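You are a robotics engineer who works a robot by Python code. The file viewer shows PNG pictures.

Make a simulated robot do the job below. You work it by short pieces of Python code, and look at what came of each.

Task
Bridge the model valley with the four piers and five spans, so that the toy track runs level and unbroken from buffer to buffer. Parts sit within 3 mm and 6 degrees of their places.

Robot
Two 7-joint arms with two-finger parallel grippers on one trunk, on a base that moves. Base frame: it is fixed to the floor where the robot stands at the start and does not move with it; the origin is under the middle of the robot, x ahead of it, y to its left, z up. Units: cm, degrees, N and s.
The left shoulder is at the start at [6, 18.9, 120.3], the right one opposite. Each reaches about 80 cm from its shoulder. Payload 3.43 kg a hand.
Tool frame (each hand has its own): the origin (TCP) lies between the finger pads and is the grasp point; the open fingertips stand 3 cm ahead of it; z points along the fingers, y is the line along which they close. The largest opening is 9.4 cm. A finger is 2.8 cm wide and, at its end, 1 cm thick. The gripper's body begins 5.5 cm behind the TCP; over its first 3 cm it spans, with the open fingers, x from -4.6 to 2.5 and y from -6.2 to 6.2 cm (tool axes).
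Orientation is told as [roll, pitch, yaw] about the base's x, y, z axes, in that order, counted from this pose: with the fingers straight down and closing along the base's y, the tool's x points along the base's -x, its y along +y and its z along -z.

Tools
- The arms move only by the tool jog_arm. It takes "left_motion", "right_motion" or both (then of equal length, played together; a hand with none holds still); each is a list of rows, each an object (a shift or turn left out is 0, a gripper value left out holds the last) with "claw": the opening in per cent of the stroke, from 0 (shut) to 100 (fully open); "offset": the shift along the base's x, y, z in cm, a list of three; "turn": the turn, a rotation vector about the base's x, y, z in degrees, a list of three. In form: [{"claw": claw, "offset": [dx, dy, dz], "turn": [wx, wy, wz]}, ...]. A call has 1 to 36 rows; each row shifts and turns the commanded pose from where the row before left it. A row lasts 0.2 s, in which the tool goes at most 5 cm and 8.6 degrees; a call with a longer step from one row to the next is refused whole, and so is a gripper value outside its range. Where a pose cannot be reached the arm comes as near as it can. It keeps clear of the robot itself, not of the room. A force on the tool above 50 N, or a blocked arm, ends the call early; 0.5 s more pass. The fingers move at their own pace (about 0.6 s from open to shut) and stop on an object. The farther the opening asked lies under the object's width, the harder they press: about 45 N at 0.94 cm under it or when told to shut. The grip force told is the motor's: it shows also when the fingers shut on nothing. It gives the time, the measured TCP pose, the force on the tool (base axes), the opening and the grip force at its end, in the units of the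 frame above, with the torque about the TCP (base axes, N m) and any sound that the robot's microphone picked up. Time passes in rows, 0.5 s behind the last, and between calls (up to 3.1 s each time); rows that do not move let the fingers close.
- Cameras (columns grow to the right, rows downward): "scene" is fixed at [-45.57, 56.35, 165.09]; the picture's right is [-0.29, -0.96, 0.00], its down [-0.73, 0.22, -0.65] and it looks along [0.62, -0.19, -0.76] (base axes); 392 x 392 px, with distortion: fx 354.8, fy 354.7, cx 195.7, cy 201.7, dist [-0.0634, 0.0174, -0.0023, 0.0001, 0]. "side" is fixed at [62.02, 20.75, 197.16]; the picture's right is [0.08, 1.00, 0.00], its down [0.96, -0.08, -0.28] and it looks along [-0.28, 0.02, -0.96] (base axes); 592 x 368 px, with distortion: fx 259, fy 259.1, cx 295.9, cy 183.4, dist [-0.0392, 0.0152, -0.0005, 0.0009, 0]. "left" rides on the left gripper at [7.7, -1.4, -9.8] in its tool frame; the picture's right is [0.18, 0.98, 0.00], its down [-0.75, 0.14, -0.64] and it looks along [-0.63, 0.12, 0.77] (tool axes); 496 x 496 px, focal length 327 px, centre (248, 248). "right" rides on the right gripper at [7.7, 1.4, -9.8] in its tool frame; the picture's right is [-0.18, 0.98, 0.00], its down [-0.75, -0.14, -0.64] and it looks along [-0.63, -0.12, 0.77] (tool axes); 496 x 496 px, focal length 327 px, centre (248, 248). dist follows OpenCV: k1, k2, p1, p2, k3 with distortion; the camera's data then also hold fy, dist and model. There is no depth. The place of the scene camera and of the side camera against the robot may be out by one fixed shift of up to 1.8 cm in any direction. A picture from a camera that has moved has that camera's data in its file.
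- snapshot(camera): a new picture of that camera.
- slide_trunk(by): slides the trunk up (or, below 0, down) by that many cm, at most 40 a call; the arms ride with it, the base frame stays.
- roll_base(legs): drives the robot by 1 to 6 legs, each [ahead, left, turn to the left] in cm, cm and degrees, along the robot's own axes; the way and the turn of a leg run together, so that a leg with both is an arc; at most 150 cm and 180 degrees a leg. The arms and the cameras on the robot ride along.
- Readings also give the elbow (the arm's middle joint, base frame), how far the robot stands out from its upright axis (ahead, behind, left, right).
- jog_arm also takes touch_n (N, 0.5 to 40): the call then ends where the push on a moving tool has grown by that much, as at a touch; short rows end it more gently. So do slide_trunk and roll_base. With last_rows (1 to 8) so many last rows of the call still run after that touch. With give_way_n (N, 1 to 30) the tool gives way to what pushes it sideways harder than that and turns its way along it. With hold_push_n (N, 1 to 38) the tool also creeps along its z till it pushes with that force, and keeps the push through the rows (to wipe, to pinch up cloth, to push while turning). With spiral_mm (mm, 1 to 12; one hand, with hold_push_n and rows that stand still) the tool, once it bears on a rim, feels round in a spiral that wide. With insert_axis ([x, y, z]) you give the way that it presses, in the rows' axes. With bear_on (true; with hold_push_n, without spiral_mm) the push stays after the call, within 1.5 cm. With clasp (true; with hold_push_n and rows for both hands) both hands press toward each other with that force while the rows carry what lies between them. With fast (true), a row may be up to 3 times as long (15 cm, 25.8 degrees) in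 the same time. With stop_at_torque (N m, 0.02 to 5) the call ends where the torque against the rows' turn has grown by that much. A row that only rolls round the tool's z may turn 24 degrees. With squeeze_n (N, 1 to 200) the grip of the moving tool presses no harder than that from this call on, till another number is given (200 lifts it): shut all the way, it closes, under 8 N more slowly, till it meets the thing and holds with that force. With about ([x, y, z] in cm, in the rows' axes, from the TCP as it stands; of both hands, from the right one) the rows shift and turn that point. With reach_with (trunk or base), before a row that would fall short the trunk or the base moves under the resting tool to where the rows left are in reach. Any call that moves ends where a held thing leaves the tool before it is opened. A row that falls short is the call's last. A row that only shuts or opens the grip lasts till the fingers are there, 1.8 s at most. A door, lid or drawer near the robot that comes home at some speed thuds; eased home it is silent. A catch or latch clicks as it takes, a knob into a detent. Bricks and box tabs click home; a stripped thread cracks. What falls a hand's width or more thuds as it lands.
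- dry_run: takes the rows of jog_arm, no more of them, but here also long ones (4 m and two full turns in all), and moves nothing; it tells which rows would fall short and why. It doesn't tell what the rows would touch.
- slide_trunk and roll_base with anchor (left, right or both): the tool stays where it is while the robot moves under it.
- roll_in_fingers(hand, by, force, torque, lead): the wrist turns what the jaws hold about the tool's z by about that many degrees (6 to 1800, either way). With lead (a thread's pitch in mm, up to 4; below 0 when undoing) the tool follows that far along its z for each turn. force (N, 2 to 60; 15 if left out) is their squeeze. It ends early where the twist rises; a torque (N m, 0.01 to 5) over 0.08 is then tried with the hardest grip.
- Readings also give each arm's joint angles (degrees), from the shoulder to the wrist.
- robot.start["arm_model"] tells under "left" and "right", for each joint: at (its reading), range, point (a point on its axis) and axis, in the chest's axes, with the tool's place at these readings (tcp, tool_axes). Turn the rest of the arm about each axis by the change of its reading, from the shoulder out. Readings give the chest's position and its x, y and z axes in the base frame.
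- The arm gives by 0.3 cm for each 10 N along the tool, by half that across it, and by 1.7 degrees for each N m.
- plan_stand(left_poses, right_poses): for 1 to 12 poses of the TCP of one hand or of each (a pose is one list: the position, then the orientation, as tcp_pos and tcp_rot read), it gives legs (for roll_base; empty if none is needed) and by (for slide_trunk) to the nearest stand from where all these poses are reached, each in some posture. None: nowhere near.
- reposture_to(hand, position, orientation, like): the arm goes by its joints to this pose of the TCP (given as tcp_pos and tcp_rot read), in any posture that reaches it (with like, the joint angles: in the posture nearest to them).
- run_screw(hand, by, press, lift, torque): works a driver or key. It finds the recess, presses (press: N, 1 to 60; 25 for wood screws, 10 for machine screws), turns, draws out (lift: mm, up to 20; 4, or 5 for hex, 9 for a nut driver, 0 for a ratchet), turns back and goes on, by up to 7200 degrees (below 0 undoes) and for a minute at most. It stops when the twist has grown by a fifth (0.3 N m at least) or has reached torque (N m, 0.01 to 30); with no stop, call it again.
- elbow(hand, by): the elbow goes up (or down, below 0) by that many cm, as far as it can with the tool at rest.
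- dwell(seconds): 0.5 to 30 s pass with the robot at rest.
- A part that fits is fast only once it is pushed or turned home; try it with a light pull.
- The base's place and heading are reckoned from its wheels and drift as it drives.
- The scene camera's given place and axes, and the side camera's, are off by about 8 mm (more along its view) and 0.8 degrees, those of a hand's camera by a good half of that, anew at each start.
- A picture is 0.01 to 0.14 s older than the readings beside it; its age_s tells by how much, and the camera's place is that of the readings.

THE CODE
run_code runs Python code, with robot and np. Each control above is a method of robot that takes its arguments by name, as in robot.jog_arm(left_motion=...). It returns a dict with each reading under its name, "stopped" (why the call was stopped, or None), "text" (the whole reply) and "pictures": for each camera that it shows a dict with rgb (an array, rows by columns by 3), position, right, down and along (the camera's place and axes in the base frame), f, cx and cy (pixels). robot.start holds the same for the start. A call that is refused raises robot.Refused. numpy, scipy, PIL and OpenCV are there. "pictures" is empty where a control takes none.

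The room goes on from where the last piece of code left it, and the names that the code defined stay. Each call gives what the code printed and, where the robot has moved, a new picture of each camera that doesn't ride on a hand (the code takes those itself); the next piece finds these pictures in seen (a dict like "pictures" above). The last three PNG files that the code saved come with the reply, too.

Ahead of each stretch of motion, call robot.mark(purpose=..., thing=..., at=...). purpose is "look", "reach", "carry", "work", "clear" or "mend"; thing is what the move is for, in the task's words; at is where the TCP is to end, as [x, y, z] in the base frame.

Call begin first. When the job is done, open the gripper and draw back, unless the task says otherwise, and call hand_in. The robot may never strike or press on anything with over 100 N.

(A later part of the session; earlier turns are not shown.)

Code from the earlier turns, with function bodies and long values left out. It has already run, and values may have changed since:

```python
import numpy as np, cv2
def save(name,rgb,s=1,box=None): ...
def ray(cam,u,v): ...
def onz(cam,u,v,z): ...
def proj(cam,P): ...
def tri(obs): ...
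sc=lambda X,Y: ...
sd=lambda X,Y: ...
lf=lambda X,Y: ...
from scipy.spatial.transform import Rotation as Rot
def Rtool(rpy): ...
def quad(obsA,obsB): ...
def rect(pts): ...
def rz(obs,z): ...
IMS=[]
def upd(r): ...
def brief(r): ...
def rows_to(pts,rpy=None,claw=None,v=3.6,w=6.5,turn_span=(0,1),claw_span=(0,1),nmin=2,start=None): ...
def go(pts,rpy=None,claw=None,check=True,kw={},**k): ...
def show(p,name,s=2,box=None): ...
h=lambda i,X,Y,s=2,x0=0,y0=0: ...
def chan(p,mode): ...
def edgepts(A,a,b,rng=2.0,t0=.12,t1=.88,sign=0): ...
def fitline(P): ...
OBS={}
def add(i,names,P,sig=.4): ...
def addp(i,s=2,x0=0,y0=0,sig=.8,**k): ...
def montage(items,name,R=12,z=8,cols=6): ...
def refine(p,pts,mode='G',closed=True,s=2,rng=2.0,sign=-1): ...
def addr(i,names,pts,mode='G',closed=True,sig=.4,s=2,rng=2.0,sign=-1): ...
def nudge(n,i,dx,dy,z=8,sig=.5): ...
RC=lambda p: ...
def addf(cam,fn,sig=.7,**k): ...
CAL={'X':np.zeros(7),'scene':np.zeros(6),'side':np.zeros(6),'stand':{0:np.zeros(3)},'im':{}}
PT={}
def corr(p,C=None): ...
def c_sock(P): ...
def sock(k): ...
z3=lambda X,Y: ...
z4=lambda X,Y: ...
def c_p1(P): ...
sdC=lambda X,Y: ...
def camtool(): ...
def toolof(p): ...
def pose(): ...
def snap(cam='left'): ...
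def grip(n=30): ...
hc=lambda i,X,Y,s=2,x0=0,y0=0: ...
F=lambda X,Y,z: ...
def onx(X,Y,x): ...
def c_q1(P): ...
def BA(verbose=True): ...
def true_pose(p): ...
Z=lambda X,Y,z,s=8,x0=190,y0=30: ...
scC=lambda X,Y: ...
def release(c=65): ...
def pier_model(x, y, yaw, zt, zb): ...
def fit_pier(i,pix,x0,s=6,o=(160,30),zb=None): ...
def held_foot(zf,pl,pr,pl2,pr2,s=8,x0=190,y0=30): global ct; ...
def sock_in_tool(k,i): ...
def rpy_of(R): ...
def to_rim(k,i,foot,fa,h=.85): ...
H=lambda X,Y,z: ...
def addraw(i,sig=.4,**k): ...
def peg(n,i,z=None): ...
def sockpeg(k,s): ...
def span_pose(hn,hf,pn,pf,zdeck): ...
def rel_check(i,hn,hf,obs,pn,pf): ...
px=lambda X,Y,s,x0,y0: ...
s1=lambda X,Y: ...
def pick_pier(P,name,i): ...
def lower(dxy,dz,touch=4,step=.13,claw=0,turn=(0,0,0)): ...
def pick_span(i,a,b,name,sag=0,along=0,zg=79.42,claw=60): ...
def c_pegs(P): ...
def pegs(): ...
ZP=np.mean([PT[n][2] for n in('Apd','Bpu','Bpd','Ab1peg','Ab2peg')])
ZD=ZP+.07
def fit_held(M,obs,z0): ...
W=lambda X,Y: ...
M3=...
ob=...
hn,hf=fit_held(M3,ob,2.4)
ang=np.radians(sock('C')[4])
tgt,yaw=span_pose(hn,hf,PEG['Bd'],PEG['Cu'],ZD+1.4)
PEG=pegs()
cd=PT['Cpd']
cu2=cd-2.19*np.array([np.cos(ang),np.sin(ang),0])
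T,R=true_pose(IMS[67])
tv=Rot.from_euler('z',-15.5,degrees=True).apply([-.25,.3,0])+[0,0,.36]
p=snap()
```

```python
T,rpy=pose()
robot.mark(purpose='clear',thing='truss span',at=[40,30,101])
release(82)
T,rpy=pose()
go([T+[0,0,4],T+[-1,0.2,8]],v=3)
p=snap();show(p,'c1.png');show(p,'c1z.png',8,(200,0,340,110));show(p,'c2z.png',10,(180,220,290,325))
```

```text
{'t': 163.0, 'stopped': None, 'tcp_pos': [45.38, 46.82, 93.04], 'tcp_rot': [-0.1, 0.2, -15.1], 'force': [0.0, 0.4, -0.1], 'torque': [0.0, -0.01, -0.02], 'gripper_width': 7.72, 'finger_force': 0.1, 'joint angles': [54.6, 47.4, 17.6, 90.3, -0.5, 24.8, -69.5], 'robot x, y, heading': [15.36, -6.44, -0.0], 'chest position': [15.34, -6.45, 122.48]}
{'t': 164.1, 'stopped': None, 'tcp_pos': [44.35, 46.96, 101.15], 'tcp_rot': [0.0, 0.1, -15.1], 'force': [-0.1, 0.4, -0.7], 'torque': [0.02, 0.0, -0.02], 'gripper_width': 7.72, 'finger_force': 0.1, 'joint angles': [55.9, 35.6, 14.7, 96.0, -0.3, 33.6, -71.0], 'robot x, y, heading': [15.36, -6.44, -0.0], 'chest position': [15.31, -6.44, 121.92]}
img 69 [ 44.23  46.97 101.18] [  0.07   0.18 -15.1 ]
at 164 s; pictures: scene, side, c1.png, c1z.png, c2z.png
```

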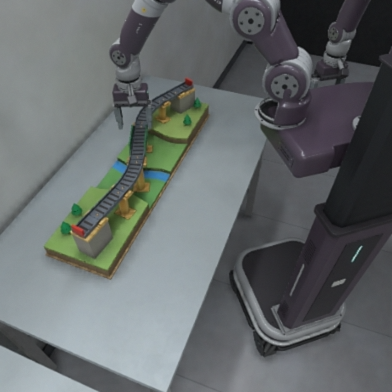

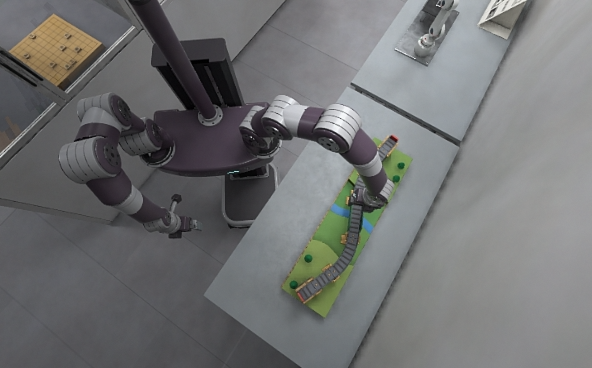

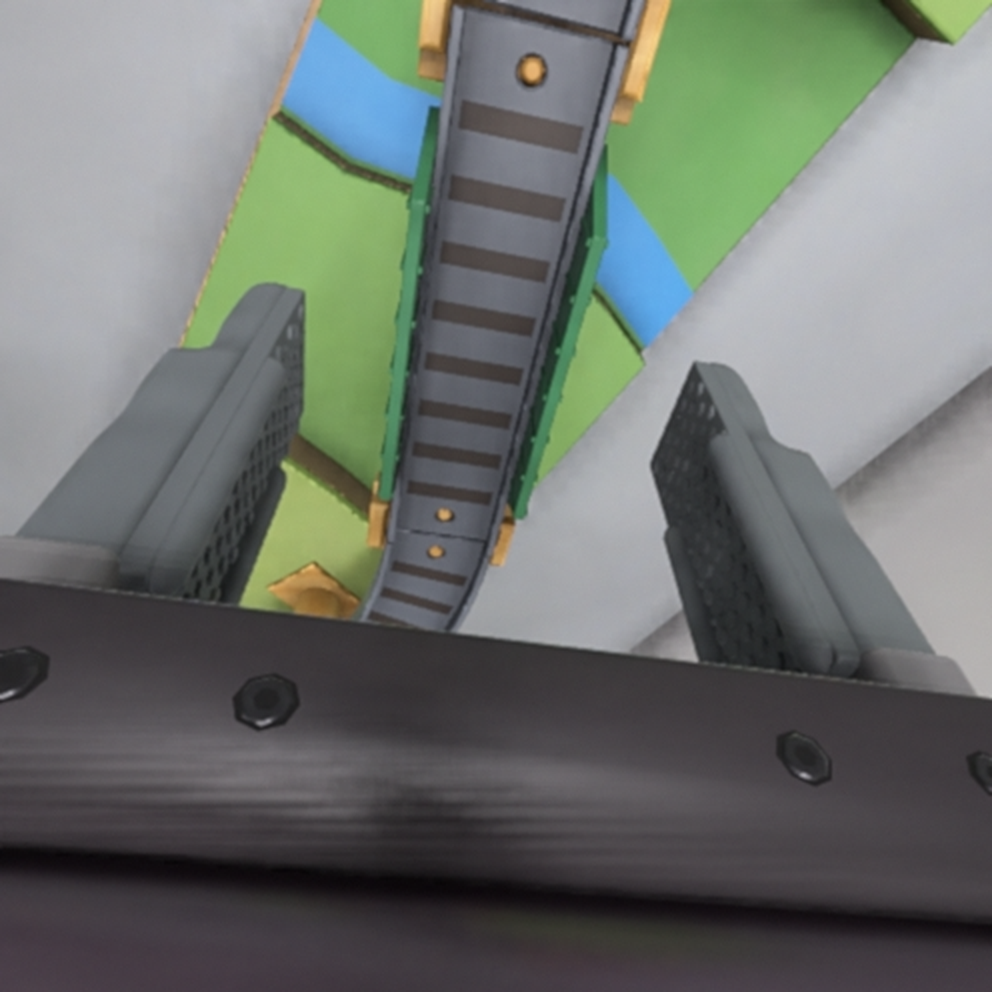

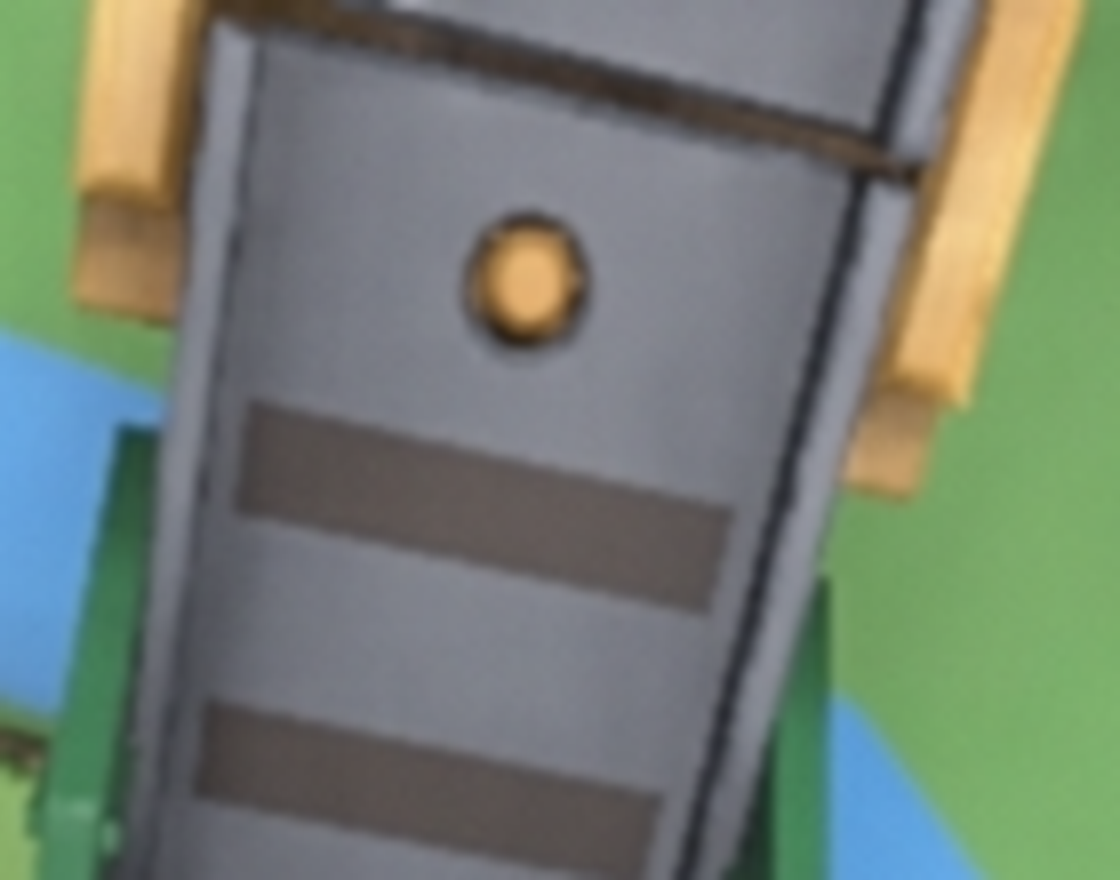

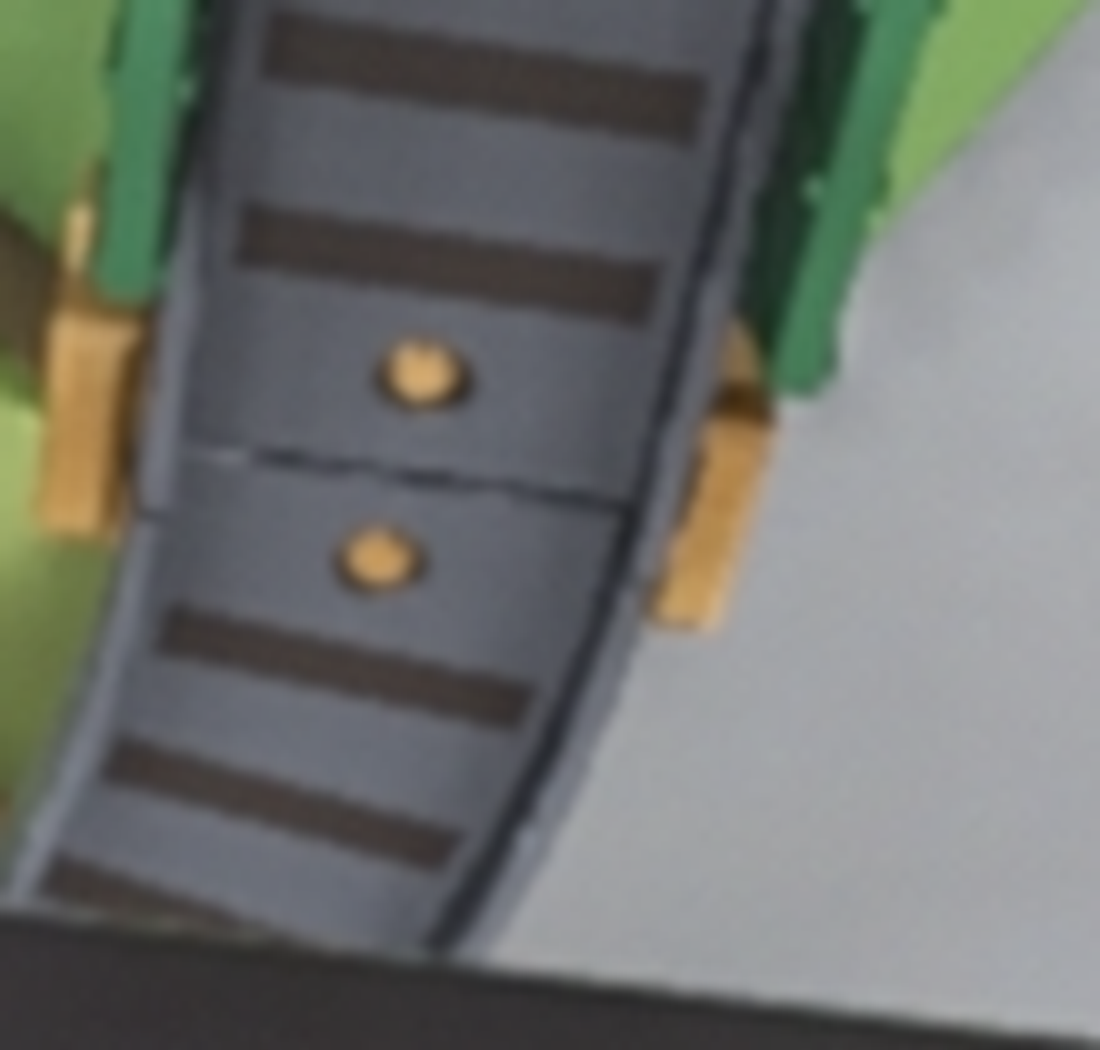

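```python
robot.mark(purpose='clear',thing='bridge',at=[41,33,104])
go([(41,33,104)],(0,0,40),claw=100,w=7.5)
p=snap();show(p,'c1.png')
save('s.png',robot.snapshot(camera='scene')['pictures']['scene']['rgb'],6,(40,70,220,285))
save('t.png',robot.snapshot(camera='side')['pictures']['side']['rgb'],6,(272,125,422,325))
```

```text
{'t': 166.5, 'stopped': None, 'tcp_pos': [41.01, 32.97, 103.94], 'tcp_rot': [-0.2, 0.1, 40.2], 'force': [0.5, -0.3, 0.2], 'torque': [0.03, 0.01, 0.01], 'gripper_width': 9.41, 'finger_force': 0.1, 'joint angles': [45.9, 12.7, 22.2, 123.5, 0.4, 21.6, -6.4], 'robot x, y, heading': [15.36, -6.44, -0.0], 'chest position': [15.33, -6.46, 121.92]}
img 70 [ 41.01  32.79 104.08] [-0.14  0.18 40.08]
at 166 s; pictures: scene, side, c1.png, s.png, t.png
```

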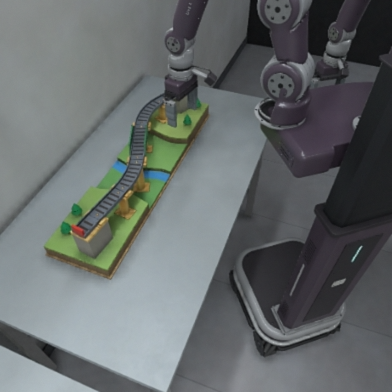

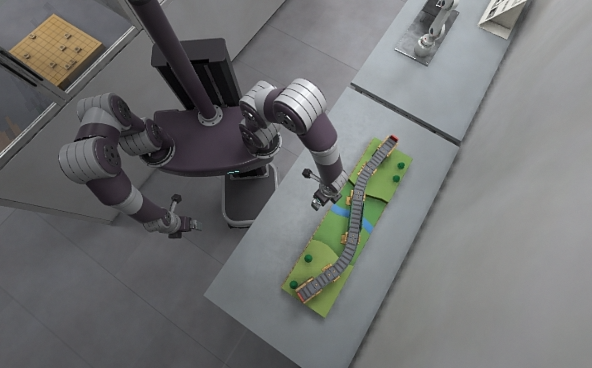

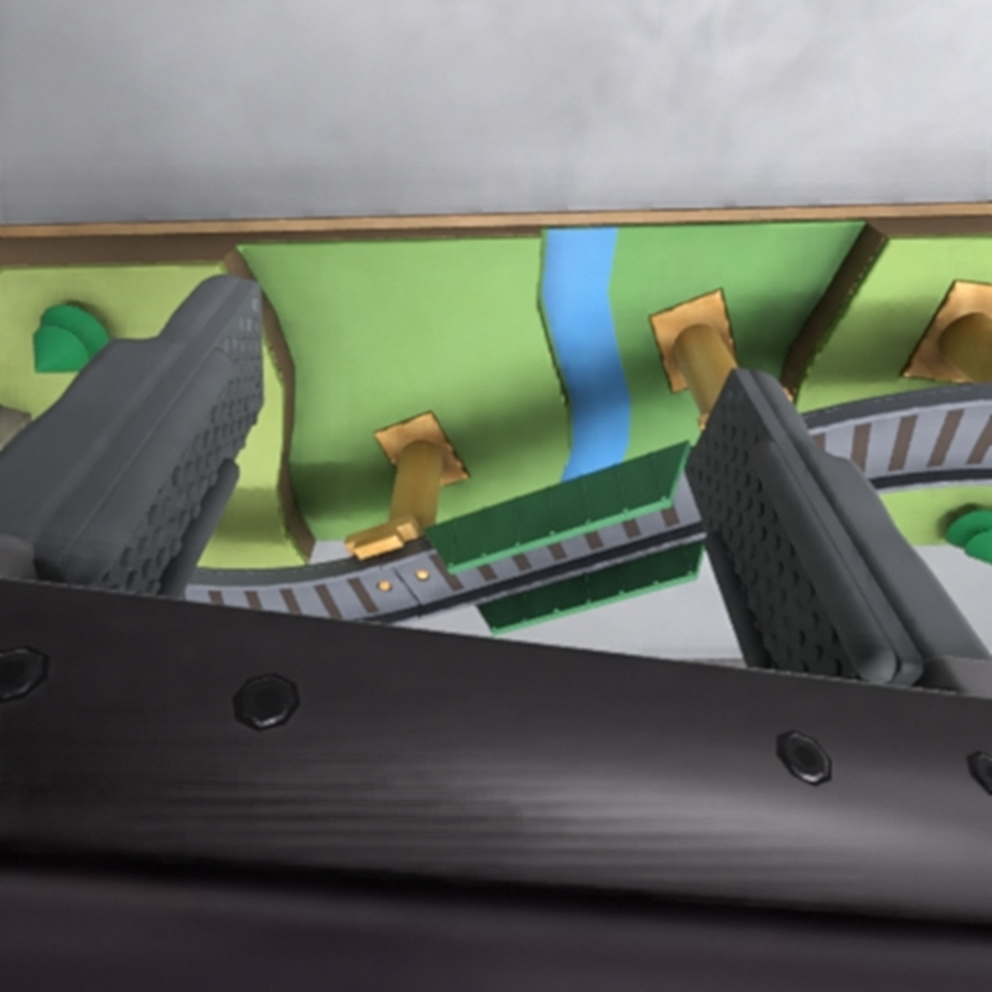

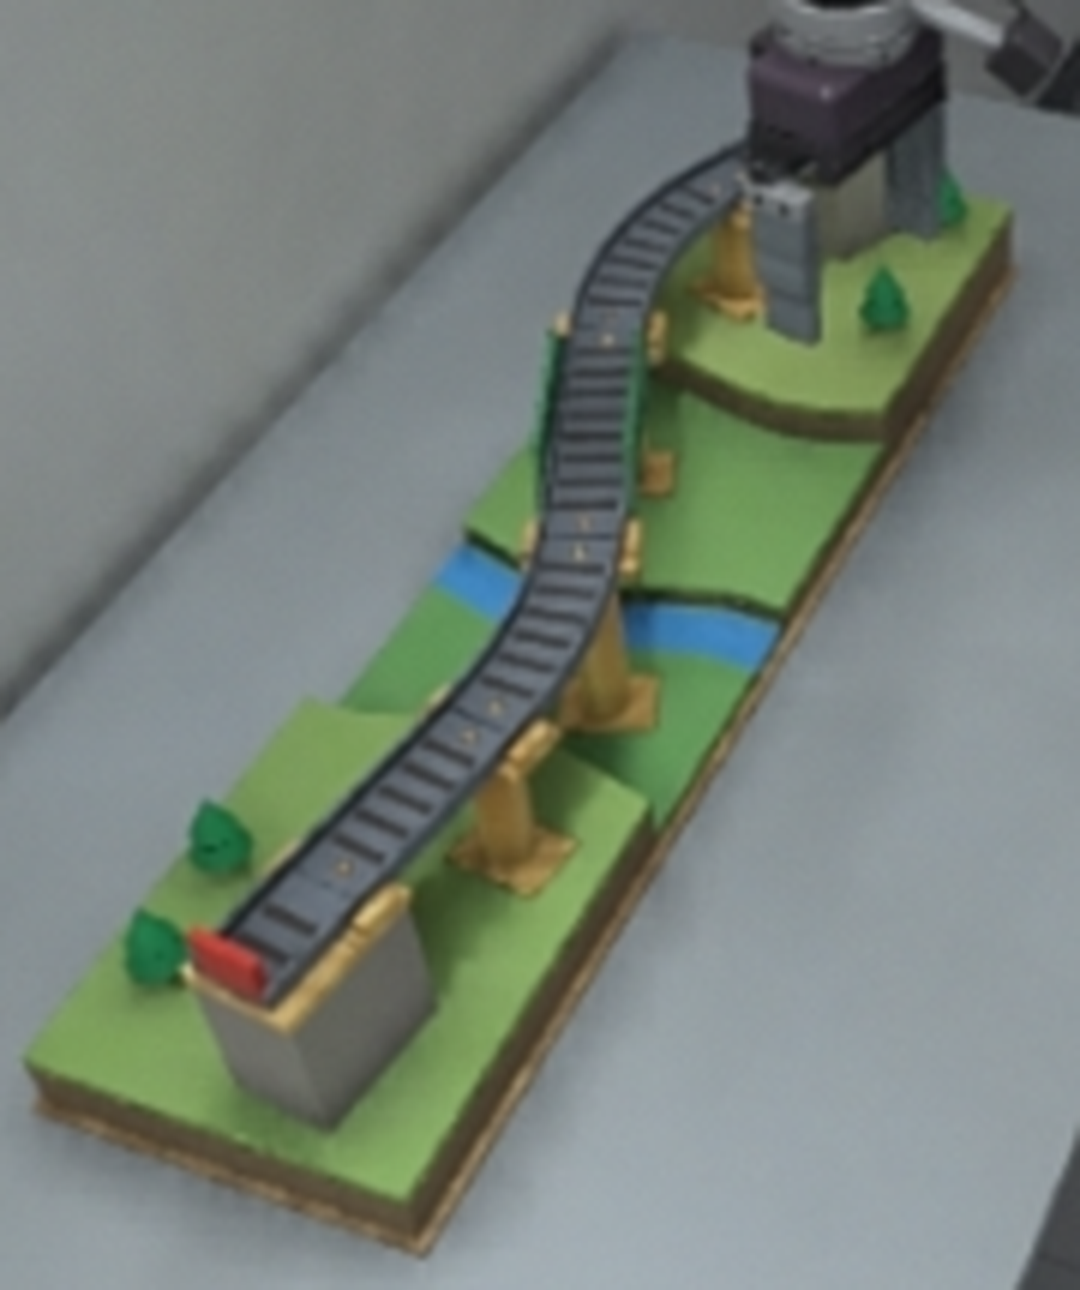

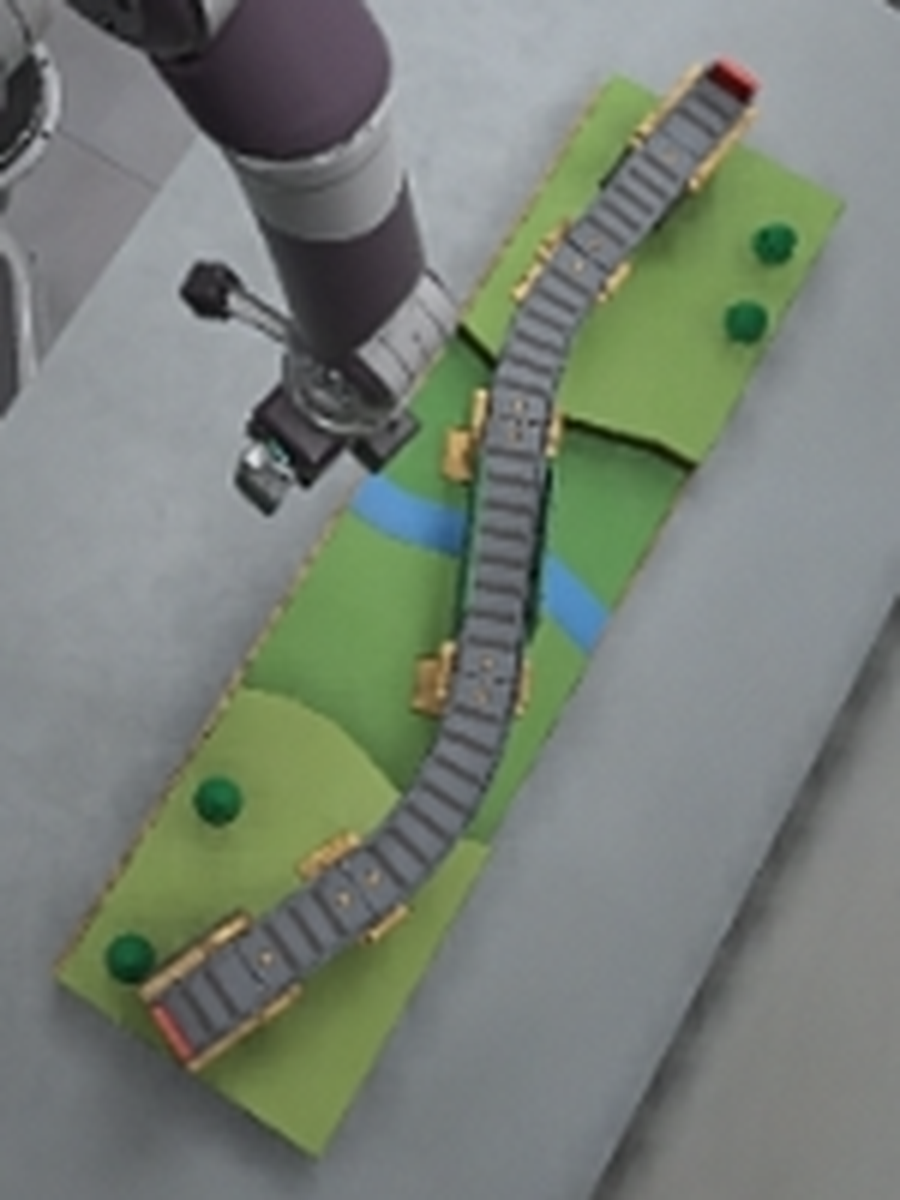

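Request:
hand_in()

```text
Handed in.
```

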